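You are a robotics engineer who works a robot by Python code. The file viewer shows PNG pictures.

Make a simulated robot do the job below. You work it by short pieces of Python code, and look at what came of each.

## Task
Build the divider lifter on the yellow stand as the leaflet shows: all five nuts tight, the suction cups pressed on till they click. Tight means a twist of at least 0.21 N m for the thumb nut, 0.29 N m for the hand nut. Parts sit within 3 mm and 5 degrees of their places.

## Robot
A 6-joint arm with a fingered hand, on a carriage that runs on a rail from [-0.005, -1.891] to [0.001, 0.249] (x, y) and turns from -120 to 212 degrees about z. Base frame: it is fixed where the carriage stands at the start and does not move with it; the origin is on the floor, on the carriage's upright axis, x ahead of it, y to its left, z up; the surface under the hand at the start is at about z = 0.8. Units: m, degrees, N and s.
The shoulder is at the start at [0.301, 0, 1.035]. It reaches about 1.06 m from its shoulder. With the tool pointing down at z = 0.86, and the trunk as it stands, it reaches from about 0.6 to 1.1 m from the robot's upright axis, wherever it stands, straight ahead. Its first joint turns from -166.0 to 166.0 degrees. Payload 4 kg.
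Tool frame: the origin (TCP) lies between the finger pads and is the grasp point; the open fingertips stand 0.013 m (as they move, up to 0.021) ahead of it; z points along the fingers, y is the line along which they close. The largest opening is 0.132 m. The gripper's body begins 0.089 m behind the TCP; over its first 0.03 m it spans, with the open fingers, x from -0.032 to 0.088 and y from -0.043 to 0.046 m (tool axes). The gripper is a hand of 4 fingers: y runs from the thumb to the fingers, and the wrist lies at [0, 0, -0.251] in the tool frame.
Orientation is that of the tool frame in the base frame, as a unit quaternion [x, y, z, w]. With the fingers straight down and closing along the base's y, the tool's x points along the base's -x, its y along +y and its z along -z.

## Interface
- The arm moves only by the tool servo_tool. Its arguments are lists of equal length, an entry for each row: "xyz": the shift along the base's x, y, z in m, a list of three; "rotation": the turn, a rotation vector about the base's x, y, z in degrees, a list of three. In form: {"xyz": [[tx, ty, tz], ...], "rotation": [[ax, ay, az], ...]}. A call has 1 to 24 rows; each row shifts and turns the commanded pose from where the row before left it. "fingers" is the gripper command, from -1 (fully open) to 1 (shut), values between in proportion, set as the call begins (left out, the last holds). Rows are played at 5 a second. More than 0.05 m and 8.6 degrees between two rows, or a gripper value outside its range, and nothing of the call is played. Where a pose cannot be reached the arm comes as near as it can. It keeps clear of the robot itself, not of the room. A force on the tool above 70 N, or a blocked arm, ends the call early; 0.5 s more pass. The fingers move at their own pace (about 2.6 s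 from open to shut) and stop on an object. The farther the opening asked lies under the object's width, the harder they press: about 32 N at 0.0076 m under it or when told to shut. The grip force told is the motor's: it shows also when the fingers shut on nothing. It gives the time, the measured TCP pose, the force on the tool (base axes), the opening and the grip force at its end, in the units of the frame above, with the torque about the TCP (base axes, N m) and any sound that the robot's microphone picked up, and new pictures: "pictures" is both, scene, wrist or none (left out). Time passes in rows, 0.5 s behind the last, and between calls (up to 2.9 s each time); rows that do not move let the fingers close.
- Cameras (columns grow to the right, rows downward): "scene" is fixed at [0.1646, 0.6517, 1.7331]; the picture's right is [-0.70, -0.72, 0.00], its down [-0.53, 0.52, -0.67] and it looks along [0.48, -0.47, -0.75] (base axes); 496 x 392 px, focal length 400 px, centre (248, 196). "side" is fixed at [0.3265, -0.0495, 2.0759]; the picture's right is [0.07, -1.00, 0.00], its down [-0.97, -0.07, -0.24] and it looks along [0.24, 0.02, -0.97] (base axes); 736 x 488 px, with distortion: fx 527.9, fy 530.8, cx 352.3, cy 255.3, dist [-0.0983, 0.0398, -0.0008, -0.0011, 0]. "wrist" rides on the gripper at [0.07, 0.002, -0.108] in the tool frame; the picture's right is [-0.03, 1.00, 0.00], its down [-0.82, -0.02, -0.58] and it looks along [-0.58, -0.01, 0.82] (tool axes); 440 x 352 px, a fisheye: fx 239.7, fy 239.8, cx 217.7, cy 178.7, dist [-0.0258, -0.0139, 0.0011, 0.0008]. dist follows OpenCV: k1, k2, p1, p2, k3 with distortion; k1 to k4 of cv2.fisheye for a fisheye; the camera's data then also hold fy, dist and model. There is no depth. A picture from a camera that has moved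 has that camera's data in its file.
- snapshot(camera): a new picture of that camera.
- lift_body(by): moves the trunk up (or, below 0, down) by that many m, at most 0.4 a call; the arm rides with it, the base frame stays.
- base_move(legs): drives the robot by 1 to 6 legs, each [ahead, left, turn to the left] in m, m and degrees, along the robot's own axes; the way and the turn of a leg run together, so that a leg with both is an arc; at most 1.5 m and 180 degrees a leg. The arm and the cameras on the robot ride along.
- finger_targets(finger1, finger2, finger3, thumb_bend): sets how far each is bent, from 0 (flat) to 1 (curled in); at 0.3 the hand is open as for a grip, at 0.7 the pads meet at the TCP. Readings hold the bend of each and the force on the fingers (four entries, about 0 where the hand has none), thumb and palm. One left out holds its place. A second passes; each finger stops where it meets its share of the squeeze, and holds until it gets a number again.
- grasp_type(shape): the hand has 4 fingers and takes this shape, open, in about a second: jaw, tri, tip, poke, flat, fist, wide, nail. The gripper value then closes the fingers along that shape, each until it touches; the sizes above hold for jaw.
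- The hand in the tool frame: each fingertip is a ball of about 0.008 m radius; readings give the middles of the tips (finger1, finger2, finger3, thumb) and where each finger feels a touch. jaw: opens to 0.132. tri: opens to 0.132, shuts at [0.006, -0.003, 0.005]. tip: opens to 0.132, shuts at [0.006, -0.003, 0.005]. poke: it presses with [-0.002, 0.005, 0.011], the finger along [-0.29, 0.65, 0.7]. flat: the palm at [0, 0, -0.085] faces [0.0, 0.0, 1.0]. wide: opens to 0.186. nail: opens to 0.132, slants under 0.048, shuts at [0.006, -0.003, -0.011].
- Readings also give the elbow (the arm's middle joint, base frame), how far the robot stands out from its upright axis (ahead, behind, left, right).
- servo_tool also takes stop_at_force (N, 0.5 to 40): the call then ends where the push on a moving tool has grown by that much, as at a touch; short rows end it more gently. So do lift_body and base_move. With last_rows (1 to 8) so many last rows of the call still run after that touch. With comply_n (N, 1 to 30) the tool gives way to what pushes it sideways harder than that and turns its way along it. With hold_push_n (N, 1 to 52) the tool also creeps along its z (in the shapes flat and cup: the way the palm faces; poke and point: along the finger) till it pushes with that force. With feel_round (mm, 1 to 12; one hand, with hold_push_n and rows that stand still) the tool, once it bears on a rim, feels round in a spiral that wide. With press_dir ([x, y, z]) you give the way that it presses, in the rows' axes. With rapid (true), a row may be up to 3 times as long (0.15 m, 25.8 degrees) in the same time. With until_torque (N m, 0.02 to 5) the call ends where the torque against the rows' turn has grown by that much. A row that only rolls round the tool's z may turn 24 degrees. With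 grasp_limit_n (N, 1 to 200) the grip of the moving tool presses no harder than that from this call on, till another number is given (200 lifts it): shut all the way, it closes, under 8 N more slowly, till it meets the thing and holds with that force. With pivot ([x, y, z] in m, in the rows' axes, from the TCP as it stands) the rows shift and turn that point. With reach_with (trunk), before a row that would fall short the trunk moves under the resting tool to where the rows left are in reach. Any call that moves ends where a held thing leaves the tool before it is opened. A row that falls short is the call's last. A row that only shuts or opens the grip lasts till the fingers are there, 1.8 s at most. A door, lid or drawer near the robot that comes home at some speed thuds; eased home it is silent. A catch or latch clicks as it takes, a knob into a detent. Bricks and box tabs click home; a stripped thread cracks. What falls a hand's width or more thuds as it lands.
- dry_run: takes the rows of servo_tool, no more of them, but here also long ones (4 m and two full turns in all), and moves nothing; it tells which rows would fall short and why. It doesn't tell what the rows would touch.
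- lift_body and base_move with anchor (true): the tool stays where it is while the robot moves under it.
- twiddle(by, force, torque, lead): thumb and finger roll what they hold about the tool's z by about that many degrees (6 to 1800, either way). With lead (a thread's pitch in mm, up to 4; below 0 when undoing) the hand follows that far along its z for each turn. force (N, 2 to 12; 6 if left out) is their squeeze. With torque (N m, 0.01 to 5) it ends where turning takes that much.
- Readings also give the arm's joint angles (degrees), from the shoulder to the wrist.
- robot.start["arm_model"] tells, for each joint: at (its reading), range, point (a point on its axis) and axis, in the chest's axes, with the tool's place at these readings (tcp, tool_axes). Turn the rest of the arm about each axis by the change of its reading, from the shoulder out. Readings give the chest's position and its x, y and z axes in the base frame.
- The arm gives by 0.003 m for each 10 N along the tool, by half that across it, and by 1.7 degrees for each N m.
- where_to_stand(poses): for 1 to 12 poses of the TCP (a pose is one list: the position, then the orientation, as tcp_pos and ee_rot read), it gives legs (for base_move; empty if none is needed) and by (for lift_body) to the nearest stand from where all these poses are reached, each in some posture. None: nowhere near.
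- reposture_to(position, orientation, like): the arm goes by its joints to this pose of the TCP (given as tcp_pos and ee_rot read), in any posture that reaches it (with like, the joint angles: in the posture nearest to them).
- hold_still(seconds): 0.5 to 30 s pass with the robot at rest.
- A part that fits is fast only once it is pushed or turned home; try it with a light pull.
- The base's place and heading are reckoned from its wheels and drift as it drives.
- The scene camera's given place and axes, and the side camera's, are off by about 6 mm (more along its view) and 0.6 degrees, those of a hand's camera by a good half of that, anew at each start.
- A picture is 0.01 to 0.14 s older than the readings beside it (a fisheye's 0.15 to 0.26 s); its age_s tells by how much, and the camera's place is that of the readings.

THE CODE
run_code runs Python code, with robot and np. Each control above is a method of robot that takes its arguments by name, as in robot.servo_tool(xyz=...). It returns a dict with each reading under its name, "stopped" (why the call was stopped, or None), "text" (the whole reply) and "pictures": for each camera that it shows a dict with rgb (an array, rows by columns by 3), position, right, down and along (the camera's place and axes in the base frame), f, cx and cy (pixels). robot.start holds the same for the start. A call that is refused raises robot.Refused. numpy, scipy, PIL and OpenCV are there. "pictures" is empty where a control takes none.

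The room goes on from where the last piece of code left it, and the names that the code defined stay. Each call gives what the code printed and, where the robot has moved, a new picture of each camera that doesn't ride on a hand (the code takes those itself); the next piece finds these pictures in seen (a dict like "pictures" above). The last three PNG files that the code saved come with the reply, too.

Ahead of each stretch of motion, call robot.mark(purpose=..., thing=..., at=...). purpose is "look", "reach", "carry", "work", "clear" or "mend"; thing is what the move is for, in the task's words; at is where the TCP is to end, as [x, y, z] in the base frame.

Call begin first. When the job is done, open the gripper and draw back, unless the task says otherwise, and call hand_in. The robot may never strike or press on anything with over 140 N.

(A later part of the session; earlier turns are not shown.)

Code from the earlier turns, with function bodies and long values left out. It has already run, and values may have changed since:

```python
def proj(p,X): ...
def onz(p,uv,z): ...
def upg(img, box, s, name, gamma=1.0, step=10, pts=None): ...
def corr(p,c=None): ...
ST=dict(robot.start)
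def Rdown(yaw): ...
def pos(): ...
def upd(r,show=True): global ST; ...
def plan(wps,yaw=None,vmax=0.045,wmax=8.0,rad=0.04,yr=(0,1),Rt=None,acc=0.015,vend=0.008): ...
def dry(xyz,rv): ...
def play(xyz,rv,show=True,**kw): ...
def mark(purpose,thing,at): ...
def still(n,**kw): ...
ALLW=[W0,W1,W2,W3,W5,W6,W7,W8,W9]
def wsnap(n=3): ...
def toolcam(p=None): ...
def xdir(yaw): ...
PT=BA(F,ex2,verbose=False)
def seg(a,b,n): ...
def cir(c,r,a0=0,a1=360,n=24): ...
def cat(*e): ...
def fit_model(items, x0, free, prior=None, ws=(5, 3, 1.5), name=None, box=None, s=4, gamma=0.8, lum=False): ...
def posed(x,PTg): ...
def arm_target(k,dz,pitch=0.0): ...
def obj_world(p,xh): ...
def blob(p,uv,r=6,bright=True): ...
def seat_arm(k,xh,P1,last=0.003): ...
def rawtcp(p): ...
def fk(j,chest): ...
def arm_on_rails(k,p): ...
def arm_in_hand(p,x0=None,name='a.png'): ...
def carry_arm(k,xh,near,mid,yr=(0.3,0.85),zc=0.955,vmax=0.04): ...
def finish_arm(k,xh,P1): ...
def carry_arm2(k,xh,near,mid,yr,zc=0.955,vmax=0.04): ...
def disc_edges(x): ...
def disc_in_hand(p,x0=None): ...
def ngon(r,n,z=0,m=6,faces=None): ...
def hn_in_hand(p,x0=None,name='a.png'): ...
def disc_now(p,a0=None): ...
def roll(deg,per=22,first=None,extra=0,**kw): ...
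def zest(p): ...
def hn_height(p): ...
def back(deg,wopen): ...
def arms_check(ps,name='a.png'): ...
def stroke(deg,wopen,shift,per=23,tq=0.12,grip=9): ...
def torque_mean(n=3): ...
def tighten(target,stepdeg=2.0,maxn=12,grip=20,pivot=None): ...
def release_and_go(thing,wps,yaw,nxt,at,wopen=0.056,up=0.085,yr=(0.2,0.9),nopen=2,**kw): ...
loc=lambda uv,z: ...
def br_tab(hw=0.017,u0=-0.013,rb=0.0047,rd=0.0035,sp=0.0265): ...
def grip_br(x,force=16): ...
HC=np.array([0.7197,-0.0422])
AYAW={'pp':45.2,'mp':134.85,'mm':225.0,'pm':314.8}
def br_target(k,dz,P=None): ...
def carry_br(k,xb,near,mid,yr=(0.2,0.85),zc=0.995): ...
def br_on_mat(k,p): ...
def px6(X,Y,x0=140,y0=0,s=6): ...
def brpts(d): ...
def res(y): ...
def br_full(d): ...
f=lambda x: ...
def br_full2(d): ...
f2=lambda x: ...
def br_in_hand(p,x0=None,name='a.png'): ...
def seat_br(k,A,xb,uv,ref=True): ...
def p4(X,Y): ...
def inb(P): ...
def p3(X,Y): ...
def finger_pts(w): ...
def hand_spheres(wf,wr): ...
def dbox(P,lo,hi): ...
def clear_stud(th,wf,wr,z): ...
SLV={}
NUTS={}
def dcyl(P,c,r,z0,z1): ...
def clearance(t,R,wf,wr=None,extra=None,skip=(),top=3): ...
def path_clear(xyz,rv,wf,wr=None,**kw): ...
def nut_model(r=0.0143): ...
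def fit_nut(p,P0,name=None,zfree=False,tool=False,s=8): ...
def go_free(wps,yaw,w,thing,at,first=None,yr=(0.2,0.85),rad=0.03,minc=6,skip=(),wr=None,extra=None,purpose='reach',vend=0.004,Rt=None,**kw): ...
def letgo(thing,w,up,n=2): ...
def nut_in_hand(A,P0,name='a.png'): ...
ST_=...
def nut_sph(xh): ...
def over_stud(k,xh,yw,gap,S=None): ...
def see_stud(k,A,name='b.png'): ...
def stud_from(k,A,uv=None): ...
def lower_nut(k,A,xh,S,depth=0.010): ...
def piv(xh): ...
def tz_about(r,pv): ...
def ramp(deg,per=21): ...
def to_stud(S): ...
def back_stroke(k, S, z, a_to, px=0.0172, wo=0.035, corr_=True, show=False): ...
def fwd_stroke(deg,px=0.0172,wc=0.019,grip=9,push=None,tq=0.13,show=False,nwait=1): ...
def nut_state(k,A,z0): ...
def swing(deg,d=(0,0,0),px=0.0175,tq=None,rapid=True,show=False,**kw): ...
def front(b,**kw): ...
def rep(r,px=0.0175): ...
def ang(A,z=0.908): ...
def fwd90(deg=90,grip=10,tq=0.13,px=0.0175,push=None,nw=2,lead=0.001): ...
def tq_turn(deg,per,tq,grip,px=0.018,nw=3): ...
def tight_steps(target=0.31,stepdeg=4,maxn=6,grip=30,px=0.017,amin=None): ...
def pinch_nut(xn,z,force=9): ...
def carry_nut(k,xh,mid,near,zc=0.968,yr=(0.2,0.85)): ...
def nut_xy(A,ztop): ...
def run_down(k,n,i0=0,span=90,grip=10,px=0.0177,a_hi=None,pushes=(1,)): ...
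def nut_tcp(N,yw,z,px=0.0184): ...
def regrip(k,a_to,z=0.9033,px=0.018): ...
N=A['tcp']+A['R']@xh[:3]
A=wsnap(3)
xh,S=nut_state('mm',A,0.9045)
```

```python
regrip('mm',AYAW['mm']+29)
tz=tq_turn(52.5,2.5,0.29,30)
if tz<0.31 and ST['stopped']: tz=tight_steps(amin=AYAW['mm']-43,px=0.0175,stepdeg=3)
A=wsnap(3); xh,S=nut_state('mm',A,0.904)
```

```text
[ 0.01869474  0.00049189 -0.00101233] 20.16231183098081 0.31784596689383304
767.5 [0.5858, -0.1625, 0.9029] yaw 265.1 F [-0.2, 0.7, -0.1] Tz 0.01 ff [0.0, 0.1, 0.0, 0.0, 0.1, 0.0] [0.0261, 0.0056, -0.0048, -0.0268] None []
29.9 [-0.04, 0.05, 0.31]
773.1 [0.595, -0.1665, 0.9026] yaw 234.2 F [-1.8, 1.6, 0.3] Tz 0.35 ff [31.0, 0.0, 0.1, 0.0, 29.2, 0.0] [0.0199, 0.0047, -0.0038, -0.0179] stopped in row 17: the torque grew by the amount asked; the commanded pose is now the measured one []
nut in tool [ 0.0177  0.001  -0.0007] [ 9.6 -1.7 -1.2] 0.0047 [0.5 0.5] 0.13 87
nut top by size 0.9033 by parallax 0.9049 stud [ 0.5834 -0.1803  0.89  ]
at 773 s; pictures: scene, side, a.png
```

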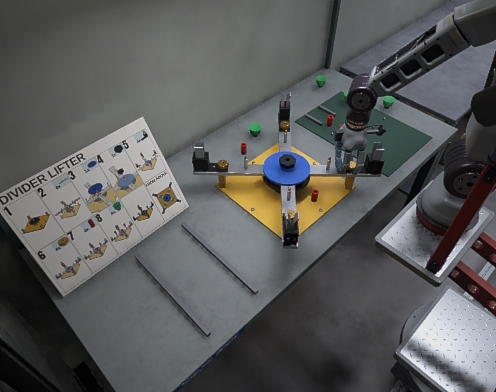

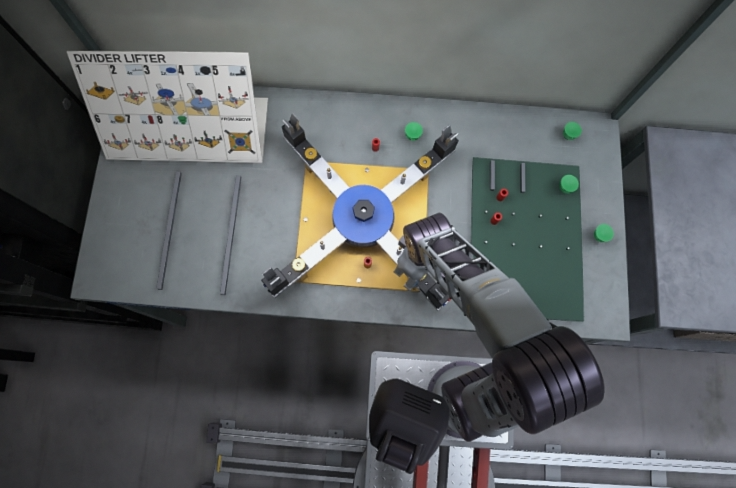

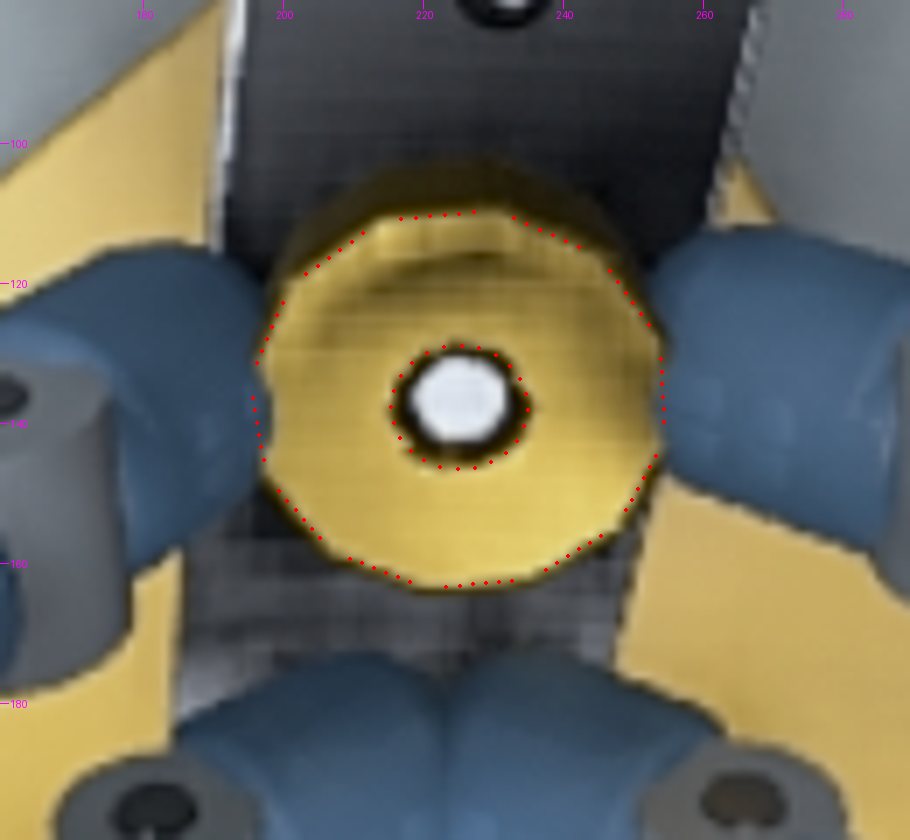

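```python
NUTS['mm']=0.35
HC0=HC.copy(); HC=HC0+[0.001,0.0003]
N=PT['sl1']+[0.001,0.0003,0]
for yw in range(-60,290,10):
    o=[]
    for z in (0.846,):
        t=nut_tcp(N,yw,z,0.018); o.append(min(clearance(t+[0,0,dz],Rdown(yw),0.03)[0] for dz in np.arange(0,0.16,0.01)))
    P=HC+0.1255*xdir(225)[:2]; t=nut_tcp(P,yw,0.918,0.018)
    print(yw,o,'| place mm',min(clearance(t+[0,0,dz],Rdown(yw),0.032,skip=('postmm',))[0] for dz in np.arange(0,0.08,0.01)))
```

```text
-60 [(-10.4, 'disc')] | place mm (22.7, 'nutmm')
-50 [(-10.4, 'disc')] | place mm (21.2, 'nutmm')
-40 [(-7.5, 'disc')] | place mm (21.2, 'nutmm')
-30 [(0.0, 'disc')] | place mm (22.5, 'nutmm')
-20 [(8.1, 'disc')] | place mm (16.7, 'nutmm')
-10 [(3.3, 'armmm')] | place mm (12.2, 'nutmm')
0 [(-2.6, 'armmm')] | place mm (9.2, 'nutmm')
10 [(-7.5, 'armmm')] | place mm (7.8, 'nutmm')
20 [(-10.0, 'armmm')] | place mm (8.6, 'nutmm')
30 [(-10.1, 'armmm')] | place mm (12.2, 'nutmm')
40 [(-10.1, 'armmm')] | place mm (17.7, 'nutmm')
50 [(-10.1, 'armmm')] | place mm (18.1, 'nutmm')
60 [(-10.1, 'armmm')] | place mm (12.3, 'nutmm')
70 [(-10.4, 'disc')] | place mm (8.5, 'nutmm')
80 [(-10.4, 'disc')] | place mm (7.2, 'nutmm')
90 [(-10.4, 'disc')] | place mm (8.5, 'nutmm')
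100 [(-10.4, 'disc')] | place mm (11.6, 'nutmm')
110 [(-10.4, 'disc')] | place mm (16.0, 'nutmm')
120 [(-10.4, 'disc')] | place mm (21.8, 'nutmm')
130 [(-10.4, 'disc')] | place mm (20.5, 'nutmm')
140 [(-10.4, 'disc')] | place mm (20.5, 'nutmm')
150 [(-10.4, 'disc')] | place mm (22.0, 'nutmm')
160 [(-10.4, 'disc')] | place mm (22.0, 'disc')
170 [(-10.4, 'disc')] | place mm (19.1, 'disc')
180 [(-10.4, 'disc')] | place mm (17.5, 'disc')
190 [(-10.1, 'armmm')] | place mm (16.8, 'disc')
200 [(-10.1, 'armmm')] | place mm (17.1, 'disc')
210 [(-10.4, 'disc')] | place mm (18.3, 'disc')
220 [(-10.4, 'disc')] | place mm (20.8, 'disc')
230 [(-10.4, 'disc')] | place mm (20.8, 'disc')
240 [(-10.4, 'disc')] | place mm (18.3, 'disc')
250 [(-10.4, 'disc')] | place mm (17.0, 'disc')
260 [(-10.4, 'disc')] | place mm (16.6, 'disc')
270 [(-10.4, 'disc')] | place mm (17.1, 'disc')
280 [(-10.4, 'disc')] | place mm (18.6, 'disc')
at 773 s; pictures: none, as the robot has not moved
```

```python
ST_={'pp':np.array([0.8582,0.0970]),'pm':np.array([0.8578,-0.1800]),'mp':np.array([0.5838,0.0972]),'mm':np.array([0.5833,-0.1805])}
POST={k:ST_[k]-0.070*xdir(AYAW[k])[:2] for k in ST_}
def fit_slv(p,P0,tool=False,name='a.png',free=(0,1,3,4),r=(0.010,0.006),zs=None):
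    pc=toolcam(p) if tool else corr(p); uv=proj(pc,[P0])[0]
    uv=blob(p,uv,9,False) if False else uv
    f=lambda x: cat(cir(x[:3],x[3],n=32),cir(x[:3],x[4],n=24))
    x,sd,e,n=fit_model([(pc,f)],[*P0,*r],[0,1],ws=(6,4))
    x,sd,e,n=fit_model([(pc,f)],x,list(free),ws=(2.5,1.5),prior=None if zs is None else (lambda y:[(y[2]-P0[2])/zs]))
    u,v=np.round(uv).astype(int); upg(p['rgb'],(max(0,u-45),max(0,v-60),min(440,u+45),v+40),8,name,0.8,pts=proj(pc,f(x)[0]))
    print('sleeve',np.round(x,4),round(e,2),n); return x
N=PT['sl4']+[0.001,0.001,0]; G=nut_tcp(N,190,0.8415,0.018); p0=pos()
ok=go_free([[p0[0]+0.003,p0[1],0.96],[0.70,-0.30,0.95],G+[0,0,0.07],G+[0,0,0.032]],190,0.036,'red sleeve',G,first=letgo('thumb nut',0.036,0.06),yr=(0.2,0.85),skip=('nutmm','tabmm','studmm','armmm'),minc=10,rad=0.04)
if ok:
    A=wsnap(4); xs=fit_slv(A,N); upg(A['rgb'],(0,0,440,352),2,'b.png',0.7,step=20)
```

```text
every row is in reach 11 [('postmm', (23.2, 0)), ('blockmm', (34.4, 2)), ('jawmm', (45.4, 3)), ('blockpm', (125.0, 9))]
t 775.1 pos [0.5951, -0.1668, 0.9026] yaw 233.6 tilt [-0.1  0.1] F [0.4, -0.4, 0.2] T [0.02, -0.02, -0.01] w 0.037 g 0.0 stop None
   | mean force: [-0.21, -0.05, 0.17]
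   | joints allow a turn about the tool's z of: [290.0, -50.0]
[0.1, 0.0, 0.1, 0.0, 0.1, 0.1]
t 777.8 pos [0.7689, -0.3714, 0.8721] yaw 189.6 tilt [-0.2 -0. ] F [-0.4, 0.9, 0.0] T [0.0, 0.01, -0.03] w 0.037 g 0.0 stop None
   | joints allow a turn about the tool's z of: [280.0, -60.0]
sleeve [ 0.7524 -0.3751  0.8455  0.0096  0.0059] 0.15 56
at 778 s; pictures: scene, side, a.png, b.png
```

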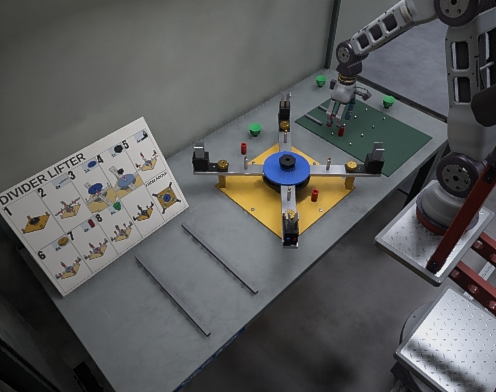

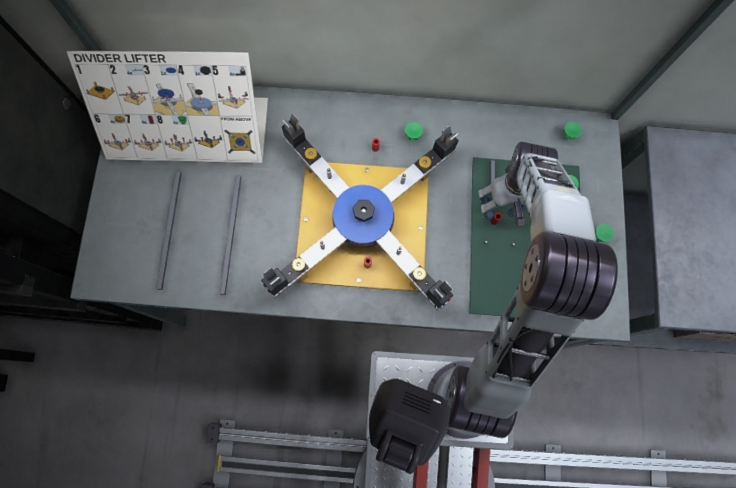

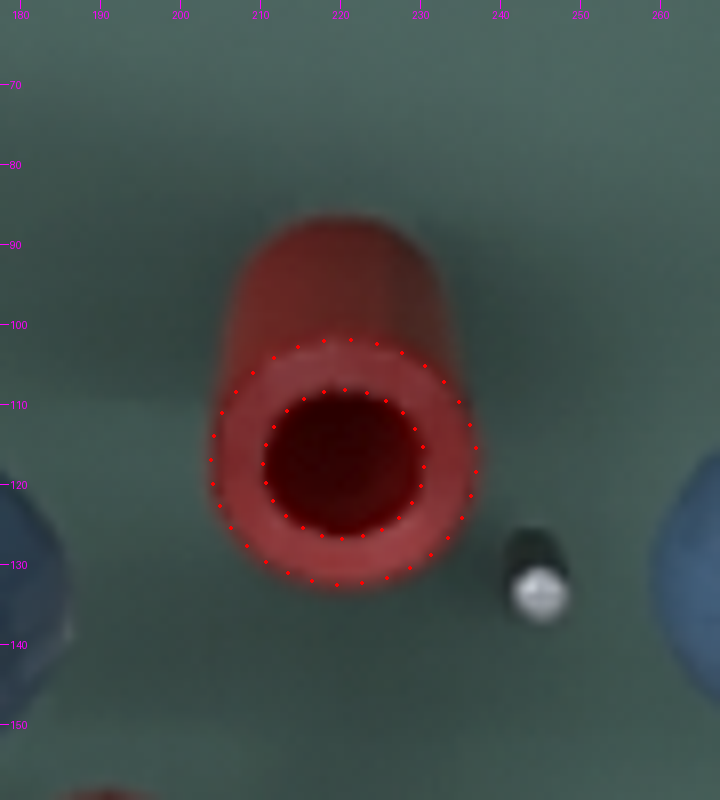

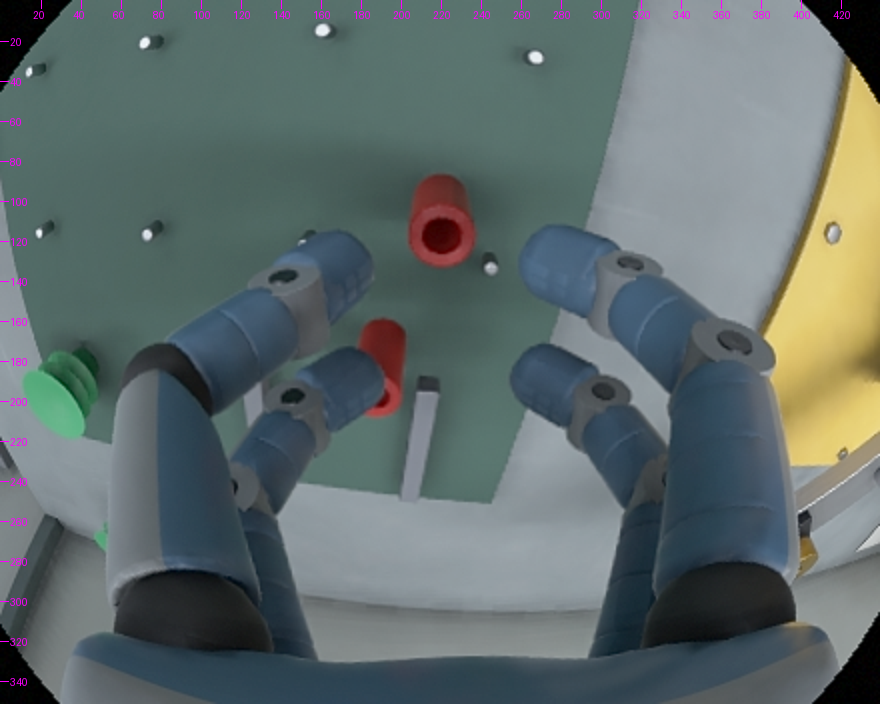

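```python
def pinch_slv(xs,yw,force=7,dz=0.004,px=0.018):
    G=nut_tcp(xs,yw,xs[2]-dz,px); mark('reach','red sleeve',G)
    xyz,rv=plan([G+[0,0,0.014],G],yaw=yw,yr=(0,0.55),vmax=0.011,vend=0.002,rad=0.005,wmax=7); r=play(xyz,rv)
    if r['stopped']: return None,None
    still(7,fingers=1,grasp_limit_n=force); print(ST['fingertips'],ST['finger forces'])
    if ST['finger forces'][0]<3.5: still(2,fingers=1,grasp_limit_n=force); print(ST['finger forces'])
    A=wsnap(4); P0=A['R'].T@(xs[:3]-A['tcp'])
    return A,fit_slv(A,P0,tool=True)
A,xh=pinch_slv(xs,172)
```

```text
t 779.3 pos [0.7708, -0.3788, 0.844] yaw 171.9 tilt [-0.1  0. ] F [0.3, -0.2, 1.2] T [0.0, -0.01, 0.03] w 0.037 g 0.1 stop None
   | joints allow a turn about the tool's z of: [260.0, -80.0]
t 781.6 pos [0.7708, -0.3788, 0.844] yaw 171.9 tilt [-0.1  0. ] F [0.1, 0.1, -0.3] T [0.02, 0.0, 0.0] w 0.0104 g 7.1 stop None
   | mean force: [0.03, -0.15, 0.14]
   | touch: [[0.0194, 0.0083, 0.0044], -, -, [0.0178, -0.0114, 0.0041]]
   | joints allow a turn about the tool's z of: [260.0, -80.0]
[[0.0178, 0.0141, 0.0051], [-0.0187, 0.0059, 0.0031], [-0.0181, -0.007, 0.0043], [0.0179, -0.0148, 0.0052]] [6.0, 0.0, 0.0, 0.0, 6.0, 0.1]
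sleeve [ 0.0172 -0.0013 -0.0015  0.01    0.0059] 0.1 56
at 782 s; pictures: scene, side, a.png
```

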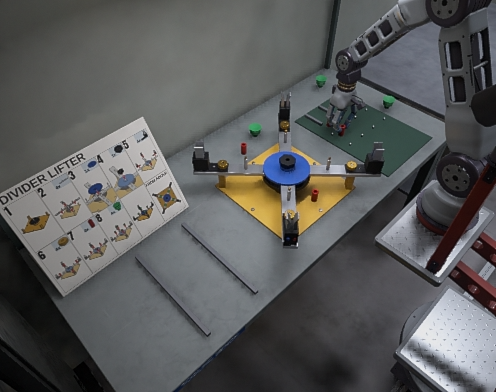

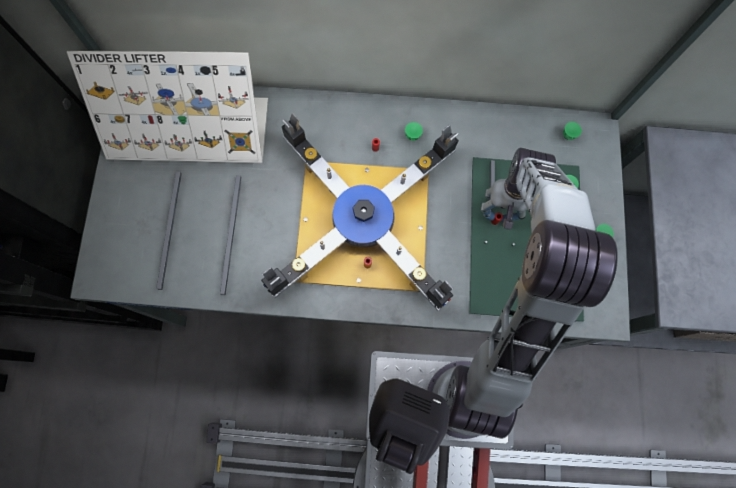

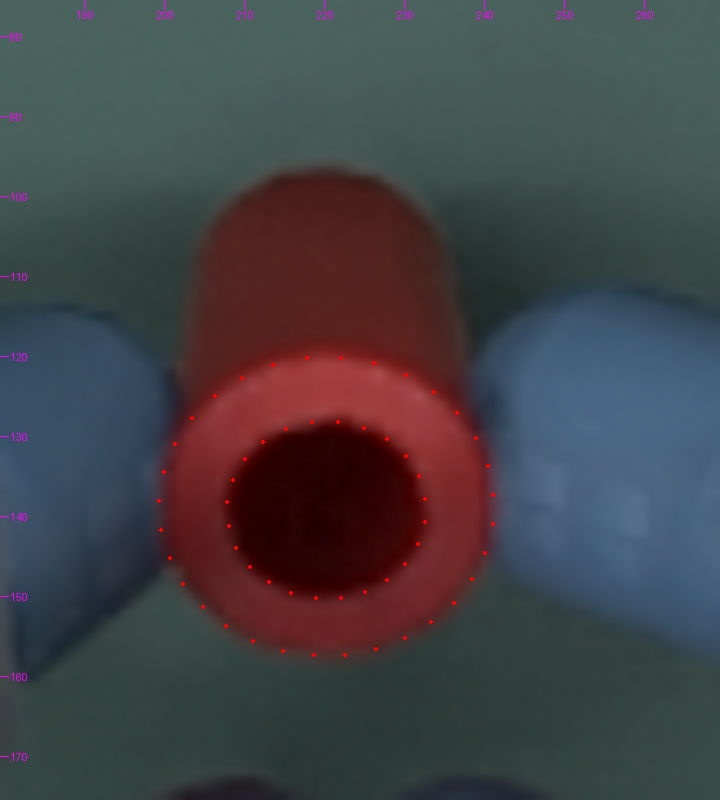

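```python
def slv_sph(xh): return np.array([[xh[0],xh[1],xh[2]+z,0.0105] for z in (0.008,0.02,0.03)])
def slv_in_hand(A,xh,name='a.png'):
    tc=toolcam(A)
    x,sd,e,n=fit_model([(tc,lambda x: cat(cir(x[:3],0.010,n=32),cir(x[:3],0.0059,n=24)))],xh[:3],[0,1,2],ws=(5,3,1.5),prior=lambda y:[(y[2]-xh[2])/0.0005])
    f=lambda y: cir(y[:3],0.010,-62,62,n=24)
    y,sd,e2,n2=fit_model([(tc,f)],x+[0,0,0.039],[0,1],ws=(5,3,1.5))
    print('top',np.round(x,4),'bottom',np.round(y,4),round(e,2),round(e2,2),n2)
    return x,y,np.r_[cir(x,0.010,n=32)[0],f(y)[0]]
def see_post(k,A,pts=None,name='b.png',box=(60,20,380,220),s=4):
    pc=corr(A); P=np.r_[POST[k],0.882]
    Q=np.r_[cir(P,0.005,n=12)[0],[np.r_[POST[k],0.929]],[np.r_[ST_[k],0.901]],cir(np.r_[ST_[k],0.904],0.0143,n=16)[0]]
    a=AYAW[k]; Q=np.r_[Q,posed(np.r_[P,np.radians(a),0,0],cat(seg((-0.05,0.0195,0),(0.05,0.0195,0),14),seg((-0.05,-0.0195,0),(0.05,-0.0195,0),14)))[0]]
    uv=proj(pc,Q)
    if pts is not None: uv=np.r_[uv,proj(toolcam(A),pts)]
    upg(A['rgb'],box,s,name,0.7,step=20,pts=uv)
def carry_slv(k,xh,yw,mid=[],zc=0.988,yr=(0.2,0.85)):
    T=np.r_[POST[k],0.929+0.007+0.039]-Rdown(yw).as_matrix()@xh[:3]; p0=pos()
    ok=go_free([[p0[0],p0[1],zc-0.01]]+mid+[[T[0],T[1],zc],T],yw,0.02,'red sleeve',T-[0,0,0.054],wr=0.0,extra=slv_sph(xh),purpose='carry',rad=0.04,vend=0.003,minc=4,yr=yr)
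    if not ok: return None,xh,None
    print(ST['finger forces']); A=wsnap(4); xt,xbm,pts=slv_in_hand(A,xh); see_post(k,A,pts); print('bottom',A['tcp']+A['R']@xbm,POST[k])
    return A,xt,xbm
A,xh,xbm=carry_slv('mm',xh,140)
```

```text
every row is in reach 12 [('postmm', (5.5, 11)), ('nutmm', (109.0, 6)), ('jawpm', (125.9, 5)), ('armpm', (128.1, 0))]
t 784.4 pos [0.6459, -0.1414, 0.9714] yaw 140.0 tilt [-0.1 -0.2] F [-0.3, -1.0, 0.5] T [-0.02, 0.0, 0.03] w 0.0105 g 7.2 stop None
   | touch: [[0.0189, 0.009, 0.0044], -, -, [0.0167, -0.01, 0.0049]]
   | joints allow a turn about the tool's z of: [190.0, -150.0]
[6.0, 0.0, 0.0, 0.0, 6.0, 0.1]
top [ 0.0169 -0.0011 -0.0011] bottom [ 0.0171 -0.001   0.0379] 0.11 0.11 24
bottom [ 0.63233839 -0.13121742  0.93290875] [ 0.63279747 -0.13100253]
at 784 s; pictures: scene, side, b.png
```

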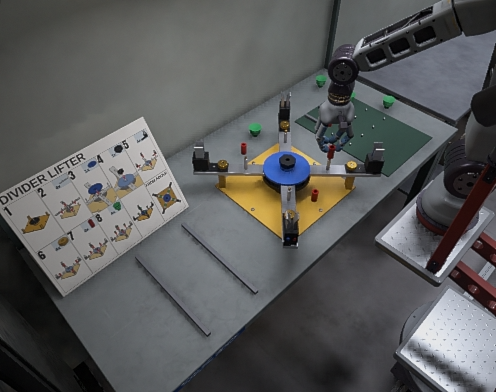

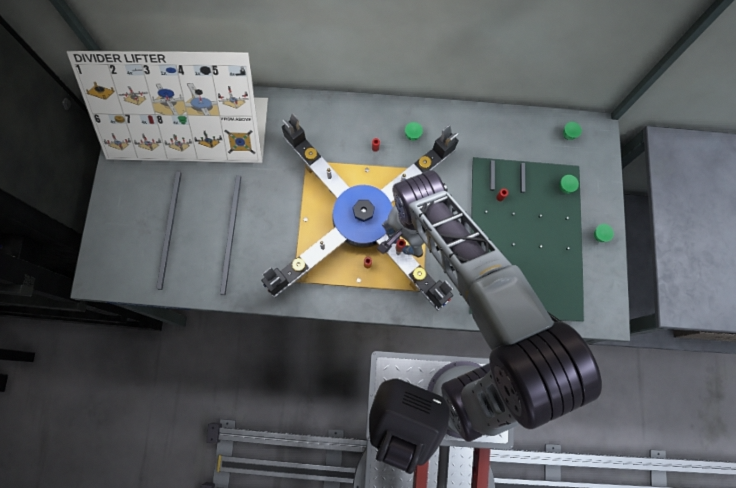

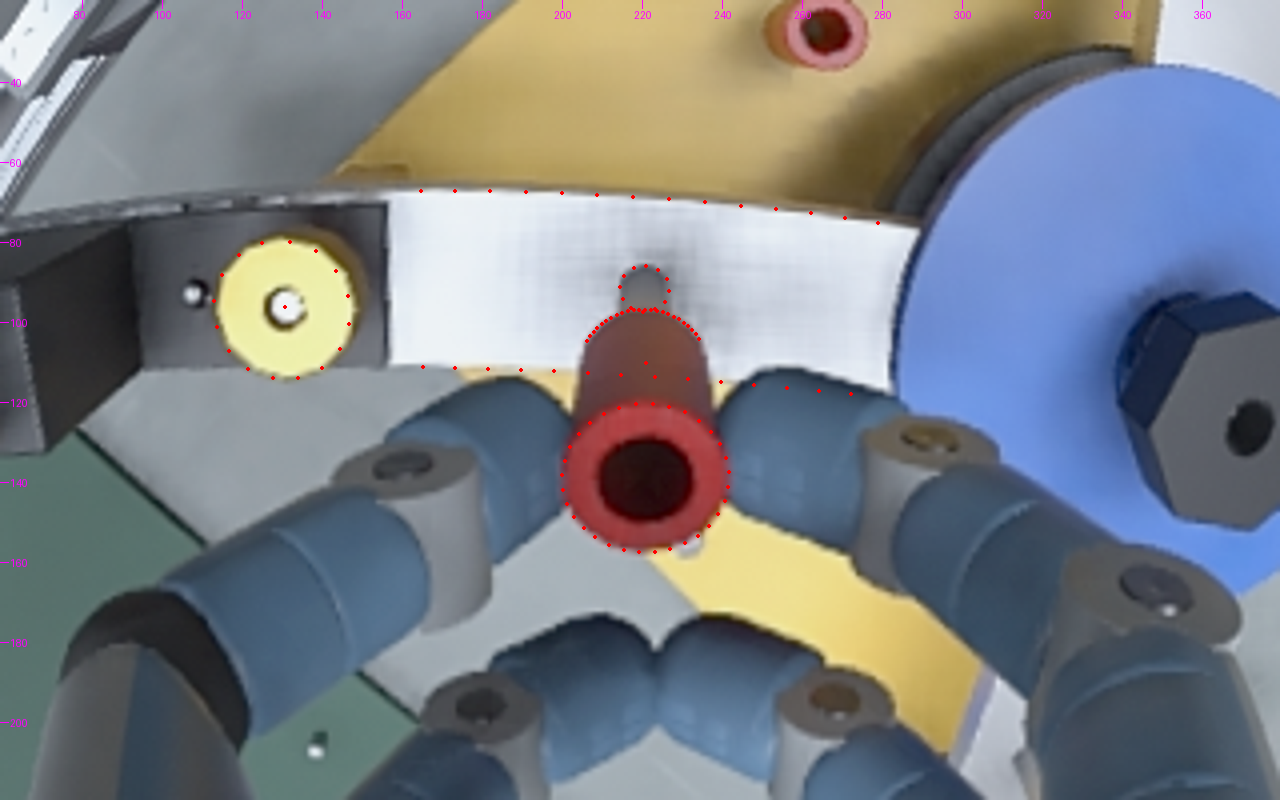

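```python
def post_fit(k,A):
    pc=corr(A); c=pc['position']; a=np.degrees(np.arctan2(c[1]-POST[k][1],c[0]-POST[k][0]))
    x,sd,e,n=fit_model([(pc,lambda y: cir(y[:3],0.005,a-85,a+85,n=20))],np.r_[POST[k],0.882],[0,1],ws=(4,2.5,1.5),lum=True)
    S=onz(pc,blob(A,proj(pc,[np.r_[ST_[k],0.901]])[0],4),0.901)[:2]-0.070*xdir(AYAW[k])[:2]
    print('post by foot',np.round(x[:2],4),round(e,2),n,'by stud',np.round(S,4)); return x[:2],S
def lower_slv(k,A,xh,xbm,P):
    B=A['tcp']+A['R']@xbm; d=np.r_[P-B[:2],0]; h=B[2]-0.882; print('shift',np.round(d,4),'height',h)
    mark('carry','red sleeve',pos()+d-[0,0,h])
    dz=[0.001,0.002,0.003,0.003,0.003,0.004]; rest=h+0.001-sum(dz)-0.005; n=int(np.ceil(rest/0.005)); dz+=[rest/n]*n+[0.002,0.002,0.001]
    xyz=np.c_[np.zeros((len(dz),2)),-np.array(dz)]; xyz[0]+=d*0.6; xyz[1]+=d*0.4
    r=play(xyz,np.zeros_like(xyz),stop_at_force=2.5)
    B=wsnap(3); xt,xbm,pts=slv_in_hand(B,xh); see_post(k,B,pts); print('top',B['tcp']+B['R']@xt,ST['finger forces'])
    return B,xt
P1,P2=post_fit('mm',A)
A,xh=lower_slv('mm',A,xh,xbm,(P1+P2)/2)
```

```text
post by foot [ 0.6326 -0.1309] 0.07 20 by stud [ 0.633  -0.1306]
shift [0.0004 0.0005 0.    ] height 0.05090875169550679
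t 786.4 pos [0.6464, -0.1405, 0.958] yaw 140.0 tilt [-0.1 -0.2] F [-0.3, 0.2, -0.5] T [-0.02, 0.01, 0.0] w 0.0109 g 7.0 stop stopped in row 8: the force on the tool changed by as much as was asked; the commanded pose now lies on the row's line, as far along as the tool got
   | touch: [[0.0194, 0.0085, 0.0049], -, -, [0.0179, -0.0104, 0.0043]]
   | joints allow a turn about the tool's z of: [190.0, -150.0]
   | stopped in row 8: the force on the tool changed by as much as was asked; the commanded pose now lies on the row's line, as far along as the tool got
top [ 0.0169 -0.0005 -0.002 ] bottom [ 0.0167 -0.0013  0.037 ] 0.19 0.1 24
top [ 0.63393013 -0.12951503  0.96036155] [6.3, 0.0, 0.0, 0.0, 6.3, 0.0]
at 786 s; pictures: scene, side, b.png
```

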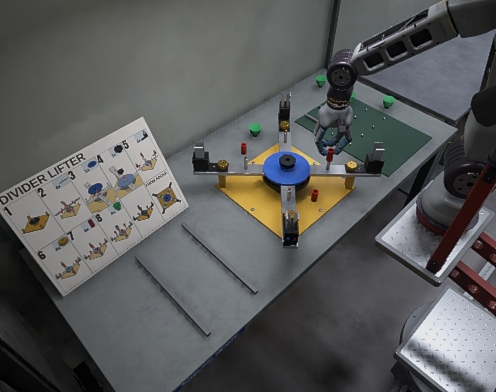

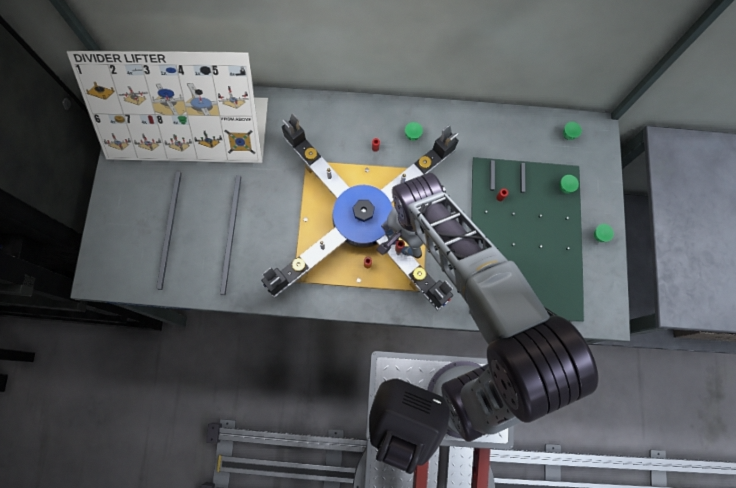

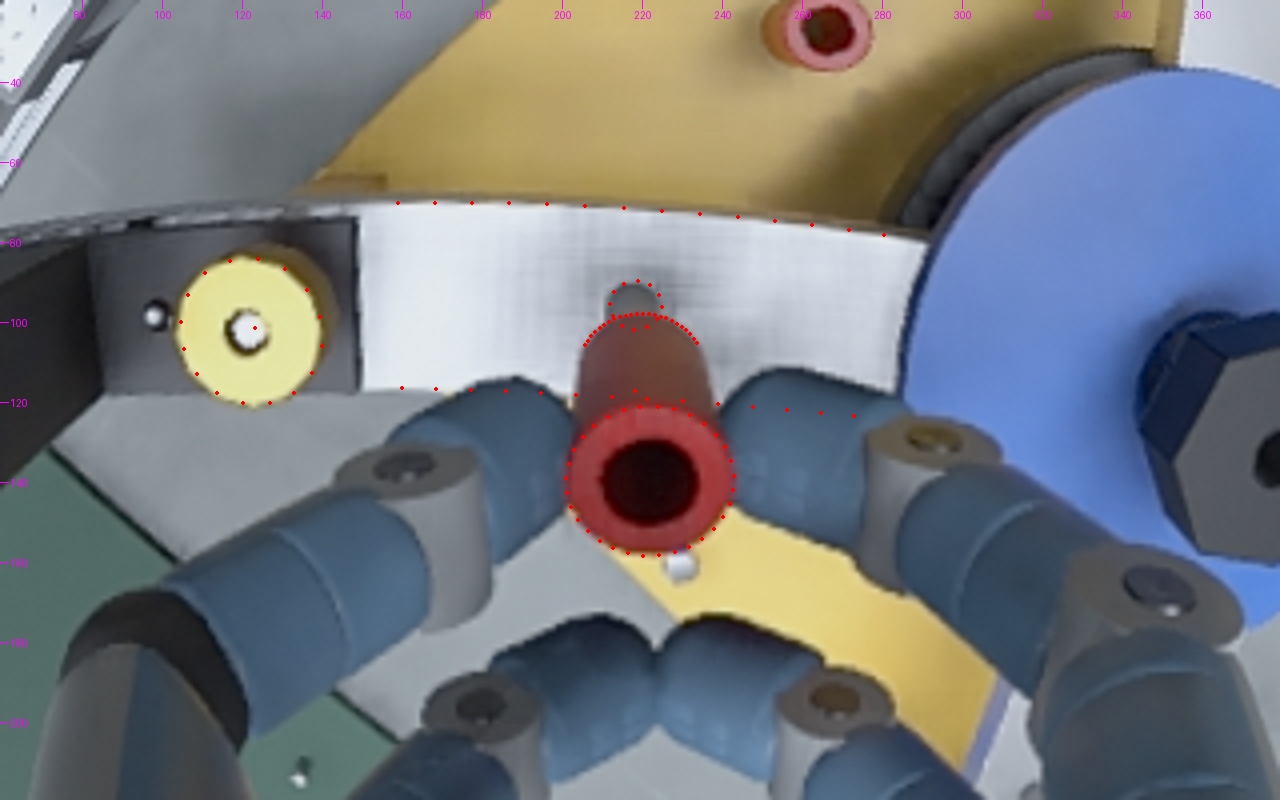

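```python
A=wsnap(4); xh,xbm,pts=slv_in_hand(A,xh); P1,P2=post_fit('mm',A); B=A['tcp']+A['R']@xbm; print(B,(P1+P2)/2-B[:2])
def finish_slv(k,A,xh,xbm,P):
    B=A['tcp']+A['R']@xbm; d=np.r_[P-B[:2],0]; h=B[2]-0.882; print('shift',np.round(d,4),'height',h)
    mark('carry','red sleeve',pos()+d-[0,0,h])
    dz=[0,0,0.001,0.002,0.003]; rest=h+0.001-sum(dz)-0.005; n=int(np.ceil(rest/0.005)); dz+=[rest/n]*n+[0.002,0.002,0.001]
    xyz=np.c_[np.zeros((len(dz),2)),-np.array(dz)]; xyz[0]+=d*0.6; xyz[1]+=d*0.4
    r=play(xyz,np.zeros_like(xyz),stop_at_force=3)
    B=wsnap(3); xt,xbm,pts=slv_in_hand(B,xh); see_post(k,B,pts); print('top',B['tcp']+B['R']@xt,ST['finger forces'])
    return B,xt
A,xh=finish_slv('mm',A,xh,xbm,(P1+P2)/2)
```

```text
top [ 0.0171 -0.0005 -0.0023] bottom [ 0.0168 -0.0013  0.0367] 0.17 0.1 24
post by foot [ 0.6325 -0.1316] 0.1 20 by stud [ 0.6324 -0.1322]
[ 0.63346874 -0.13031097  0.92165165] [-0.00101925 -0.00159811]
shift [-0.001  -0.0016  0.    ] height 0.03965164541139099
t 789.6 pos [0.6453, -0.1425, 0.9184] yaw 140.0 tilt [-0.1 -0.2] F [-0.3, 0.4, 0.2] T [0.02, 0.01, 0.02] w 0.0108 g 7.0 stop None
   | touch: [[0.0184, 0.0091, 0.0055], -, -, [0.0183, -0.0102, 0.0051]]
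   | joints allow a turn about the tool's z of: [190.0, -150.0]
top [ 0.017  -0.0006 -0.0022] bottom [ 0.017  -0.0011  0.0368] 0.22 0.1 24
top [ 0.63262296 -0.13188367  0.92086947] [6.3, 0.1, 0.0, 0.0, 6.2, 0.0]
at 790 s; pictures: scene, side, b.png
```

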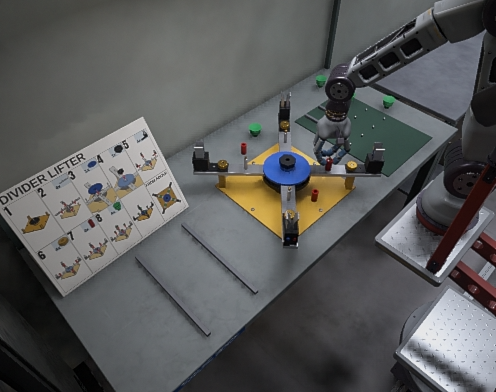

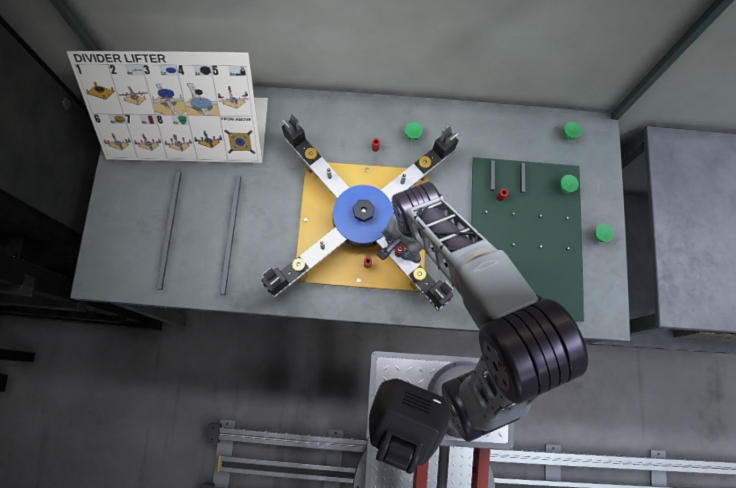

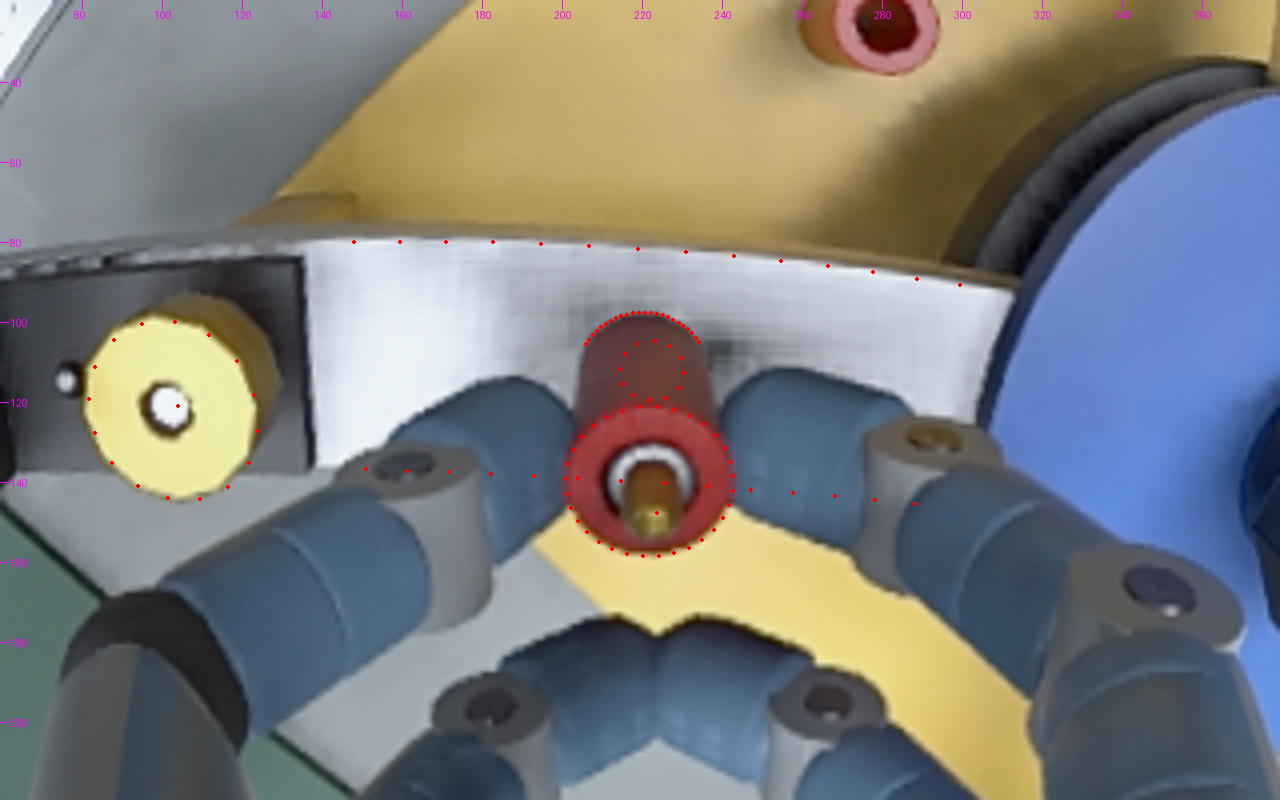

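```python
SLV['mm']=1
def go_free(wps,yaw,w,thing,at,first=None,yr=(0.2,0.85),rad=0.03,minc=6,skip=(),wr=None,extra=None,purpose='reach',vend=0.004,Rt=None,nz=1,**kw):
    xyz,rv=plan(wps,yaw=yaw,yr=yr,rad=rad,vend=vend,wmax=8.4,Rt=Rt)
    pc_=path_clear(xyz,rv,w,wr,skip=skip,extra=extra); n=len(xyz)
    if n<=24: t=dry(xyz,rv)['text'].split('\n')[0]
    else:
        m=n//2*2; t=dry(np.r_[xyz[:m:2]+xyz[1:m:2],xyz[m:]],np.r_[rv[:m:2]+rv[1:m:2],rv[m:]])['text'].split('\n')[0]
    print(t,n,pc_)
    if 'every row' not in t or pc_[0][1][0]<minc: print('NOT MOVED'); return False
    if first: first()
    mark(purpose,thing,at)
    if n>24 or n+nz<=24: r=play(np.r_[xyz,np.zeros((nz,3))],np.r_[rv,np.zeros((nz,3))],**kw)
    else: r=play(xyz,rv,**kw); upd(robot.hold_still(seconds=0.5),False)
    return not r['stopped']
def carry_slv(k,xh,yw,mid=[],zc=0.99,yr=(0.2,0.85),up=None):
    T=np.r_[POST[k],0.931+0.006+0.039]-Rdown(yw).as_matrix()@xh[:3]; p0=pos()
    ok=go_free([[p0[0],p0[1],up or zc-0.01]]+mid+[[T[0],T[1],zc],T],yw,0.02,'red sleeve',T-[0,0,0.055],wr=0.0,extra=slv_sph(xh),purpose='carry',rad=0.04,vend=0.003,minc=4,yr=yr,nz=3)
    if not ok: return None,xh,None
    print(ST['finger forces']); A=wsnap(4); xt,xbm,pts=slv_in_hand(A,xh); see_post(k,A,pts); print('bottom',A['tcp']+A['R']@xbm,POST[k])
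    return A,xt,xbm
N=PT['sl3']+[0.0005,0,0]; G=nut_tcp(N,120,0.8415,0.018); p0=pos()
ok=go_free([[p0[0],p0[1],0.965],[0.76,-0.31,0.95],G+[0,0,0.07],G+[0,0,0.032]],120,0.032,'red sleeve',G,first=letgo('red sleeve',0.032,0.05),yr=(0.2,0.85),skip=('slvmm',),minc=6,rad=0.035,nz=2)
if ok:
    A=wsnap(4); xs=fit_slv(A,N)
```

```text
every row is in reach 12 [('postmm', (11.0, 0)), ('jawpm', (90.7, 6)), ('postpm', (99.7, 4)), ('blockpm', (106.6, 9))]
t 791.2 pos [0.6452, -0.1426, 0.9185] yaw 140.0 tilt [-0.1 -0.2] F [-0.1, -0.8, 0.1] T [0.0, 0.0, 0.03] w 0.033 g 0.1 stop None
   | mean force: [-0.22, 0.02, -0.02]
   | joints allow a turn about the tool's z of: [190.0, -150.0]
[0.1, 0.0, 0.1, 0.1, 0.0, 0.0]
t 794.1 pos [0.8239, -0.4055, 0.8713] yaw 120.0 tilt [ 0.1 -0.1] F [0.2, -0.2, 0.0] T [0.03, 0.02, 0.02] w 0.0332 g 0.1 stop None
   | mean force: [0.28, 0.4, 0.3]
   | joints allow a turn about the tool's z of: [210.0, -130.0]
sleeve [ 0.8168 -0.3902  0.8455  0.0097  0.0058] 0.12 56
at 794 s; pictures: scene, side, a.png
```

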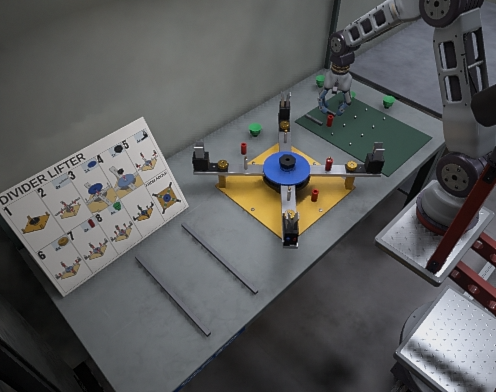

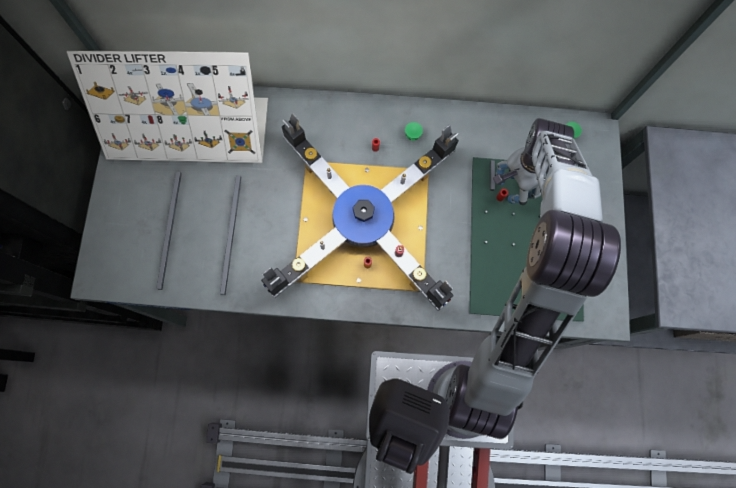

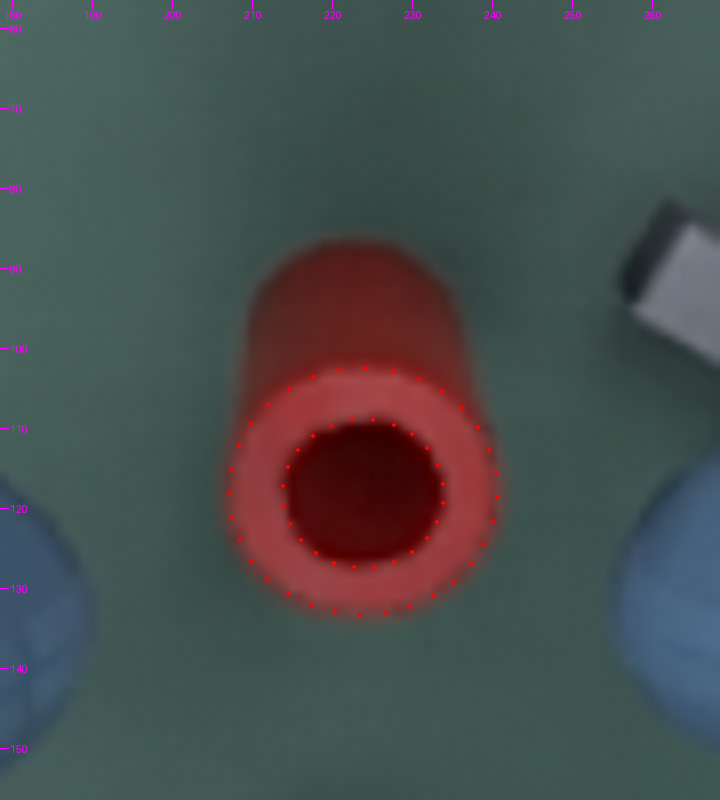

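```python
A,xh=pinch_slv(xs,115,px=0.0183)
if ST['finger forces'][0]>3.5 and abs(xh[0]-0.018)<0.003:
    A,xh,xbm=carry_slv('pm',xh,55)
    P1,P2=post_fit('pm',A)
```

```text
t 795.3 pos [0.8225, -0.4054, 0.841] yaw 115.2 tilt [0. 0.] F [-0.2, 0.2, -1.1] T [0.02, 0.02, 0.0] w 0.0332 g 0.1 stop None
   | joints allow a turn about the tool's z of: [200.0, -130.0]
t 797.8 pos [0.8227, -0.4054, 0.8414] yaw 115.2 tilt [0.1 0.1] F [-0.8, -0.5, -0.1] T [0.0, 0.0, 0.0] w 0.0093 g 6.9 stop None
   | mean force: [0.07, -0.19, 0.05]
   | touch: [[0.0191, 0.0086, 0.0046], -, -, [0.0176, -0.0102, 0.005]]
   | joints allow a turn about the tool's z of: [200.0, -130.0]
[[0.018, 0.014, 0.0048], [-0.0179, 0.0058, 0.0047], [-0.018, -0.0052, 0.0052], [0.019, -0.0163, 0.0046]] [5.9, 0.0, 0.0, 0.0, 5.9, 0.0]
sleeve [ 0.0176 -0.0006 -0.0036  0.0097  0.0059] 0.18 56
every row is in reach 14 [('postpm', (6.5, 13)), ('jawpm', (36.1, 9)), ('armpm', (107.6, 0)), ('blockpm', (114.4, 1))]
t 801.4 pos [0.8, -0.1465, 0.973] yaw 55.0 tilt [-0.3 -0.2] F [-0.6, -0.1, 0.6] T [0.04, 0.01, 0.03] w 0.0089 g 6.9 stop None
   | mean force: [0.23, 0.34, 0.17]
   | touch: [[0.0194, 0.009, 0.0046], -, -, [0.0189, -0.0104, 0.0053]]
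   | joints allow a turn about the tool's z of: [120.0, -220.0]
[5.6, 0.0, 0.1, 0.1, 5.6, 0.0]
top [ 0.017  -0.0008 -0.0031] bottom [ 0.0175 -0.0001  0.0359] 0.19 0.1 24
bottom [ 0.80956053 -0.1322092   0.9371881 ] [ 0.80847561 -0.13033005]
post by foot [ 0.8076 -0.1315] 0.01 20 by stud [ 0.8076 -0.1326]
at 801 s; pictures: scene, side, a.png, b.png
```

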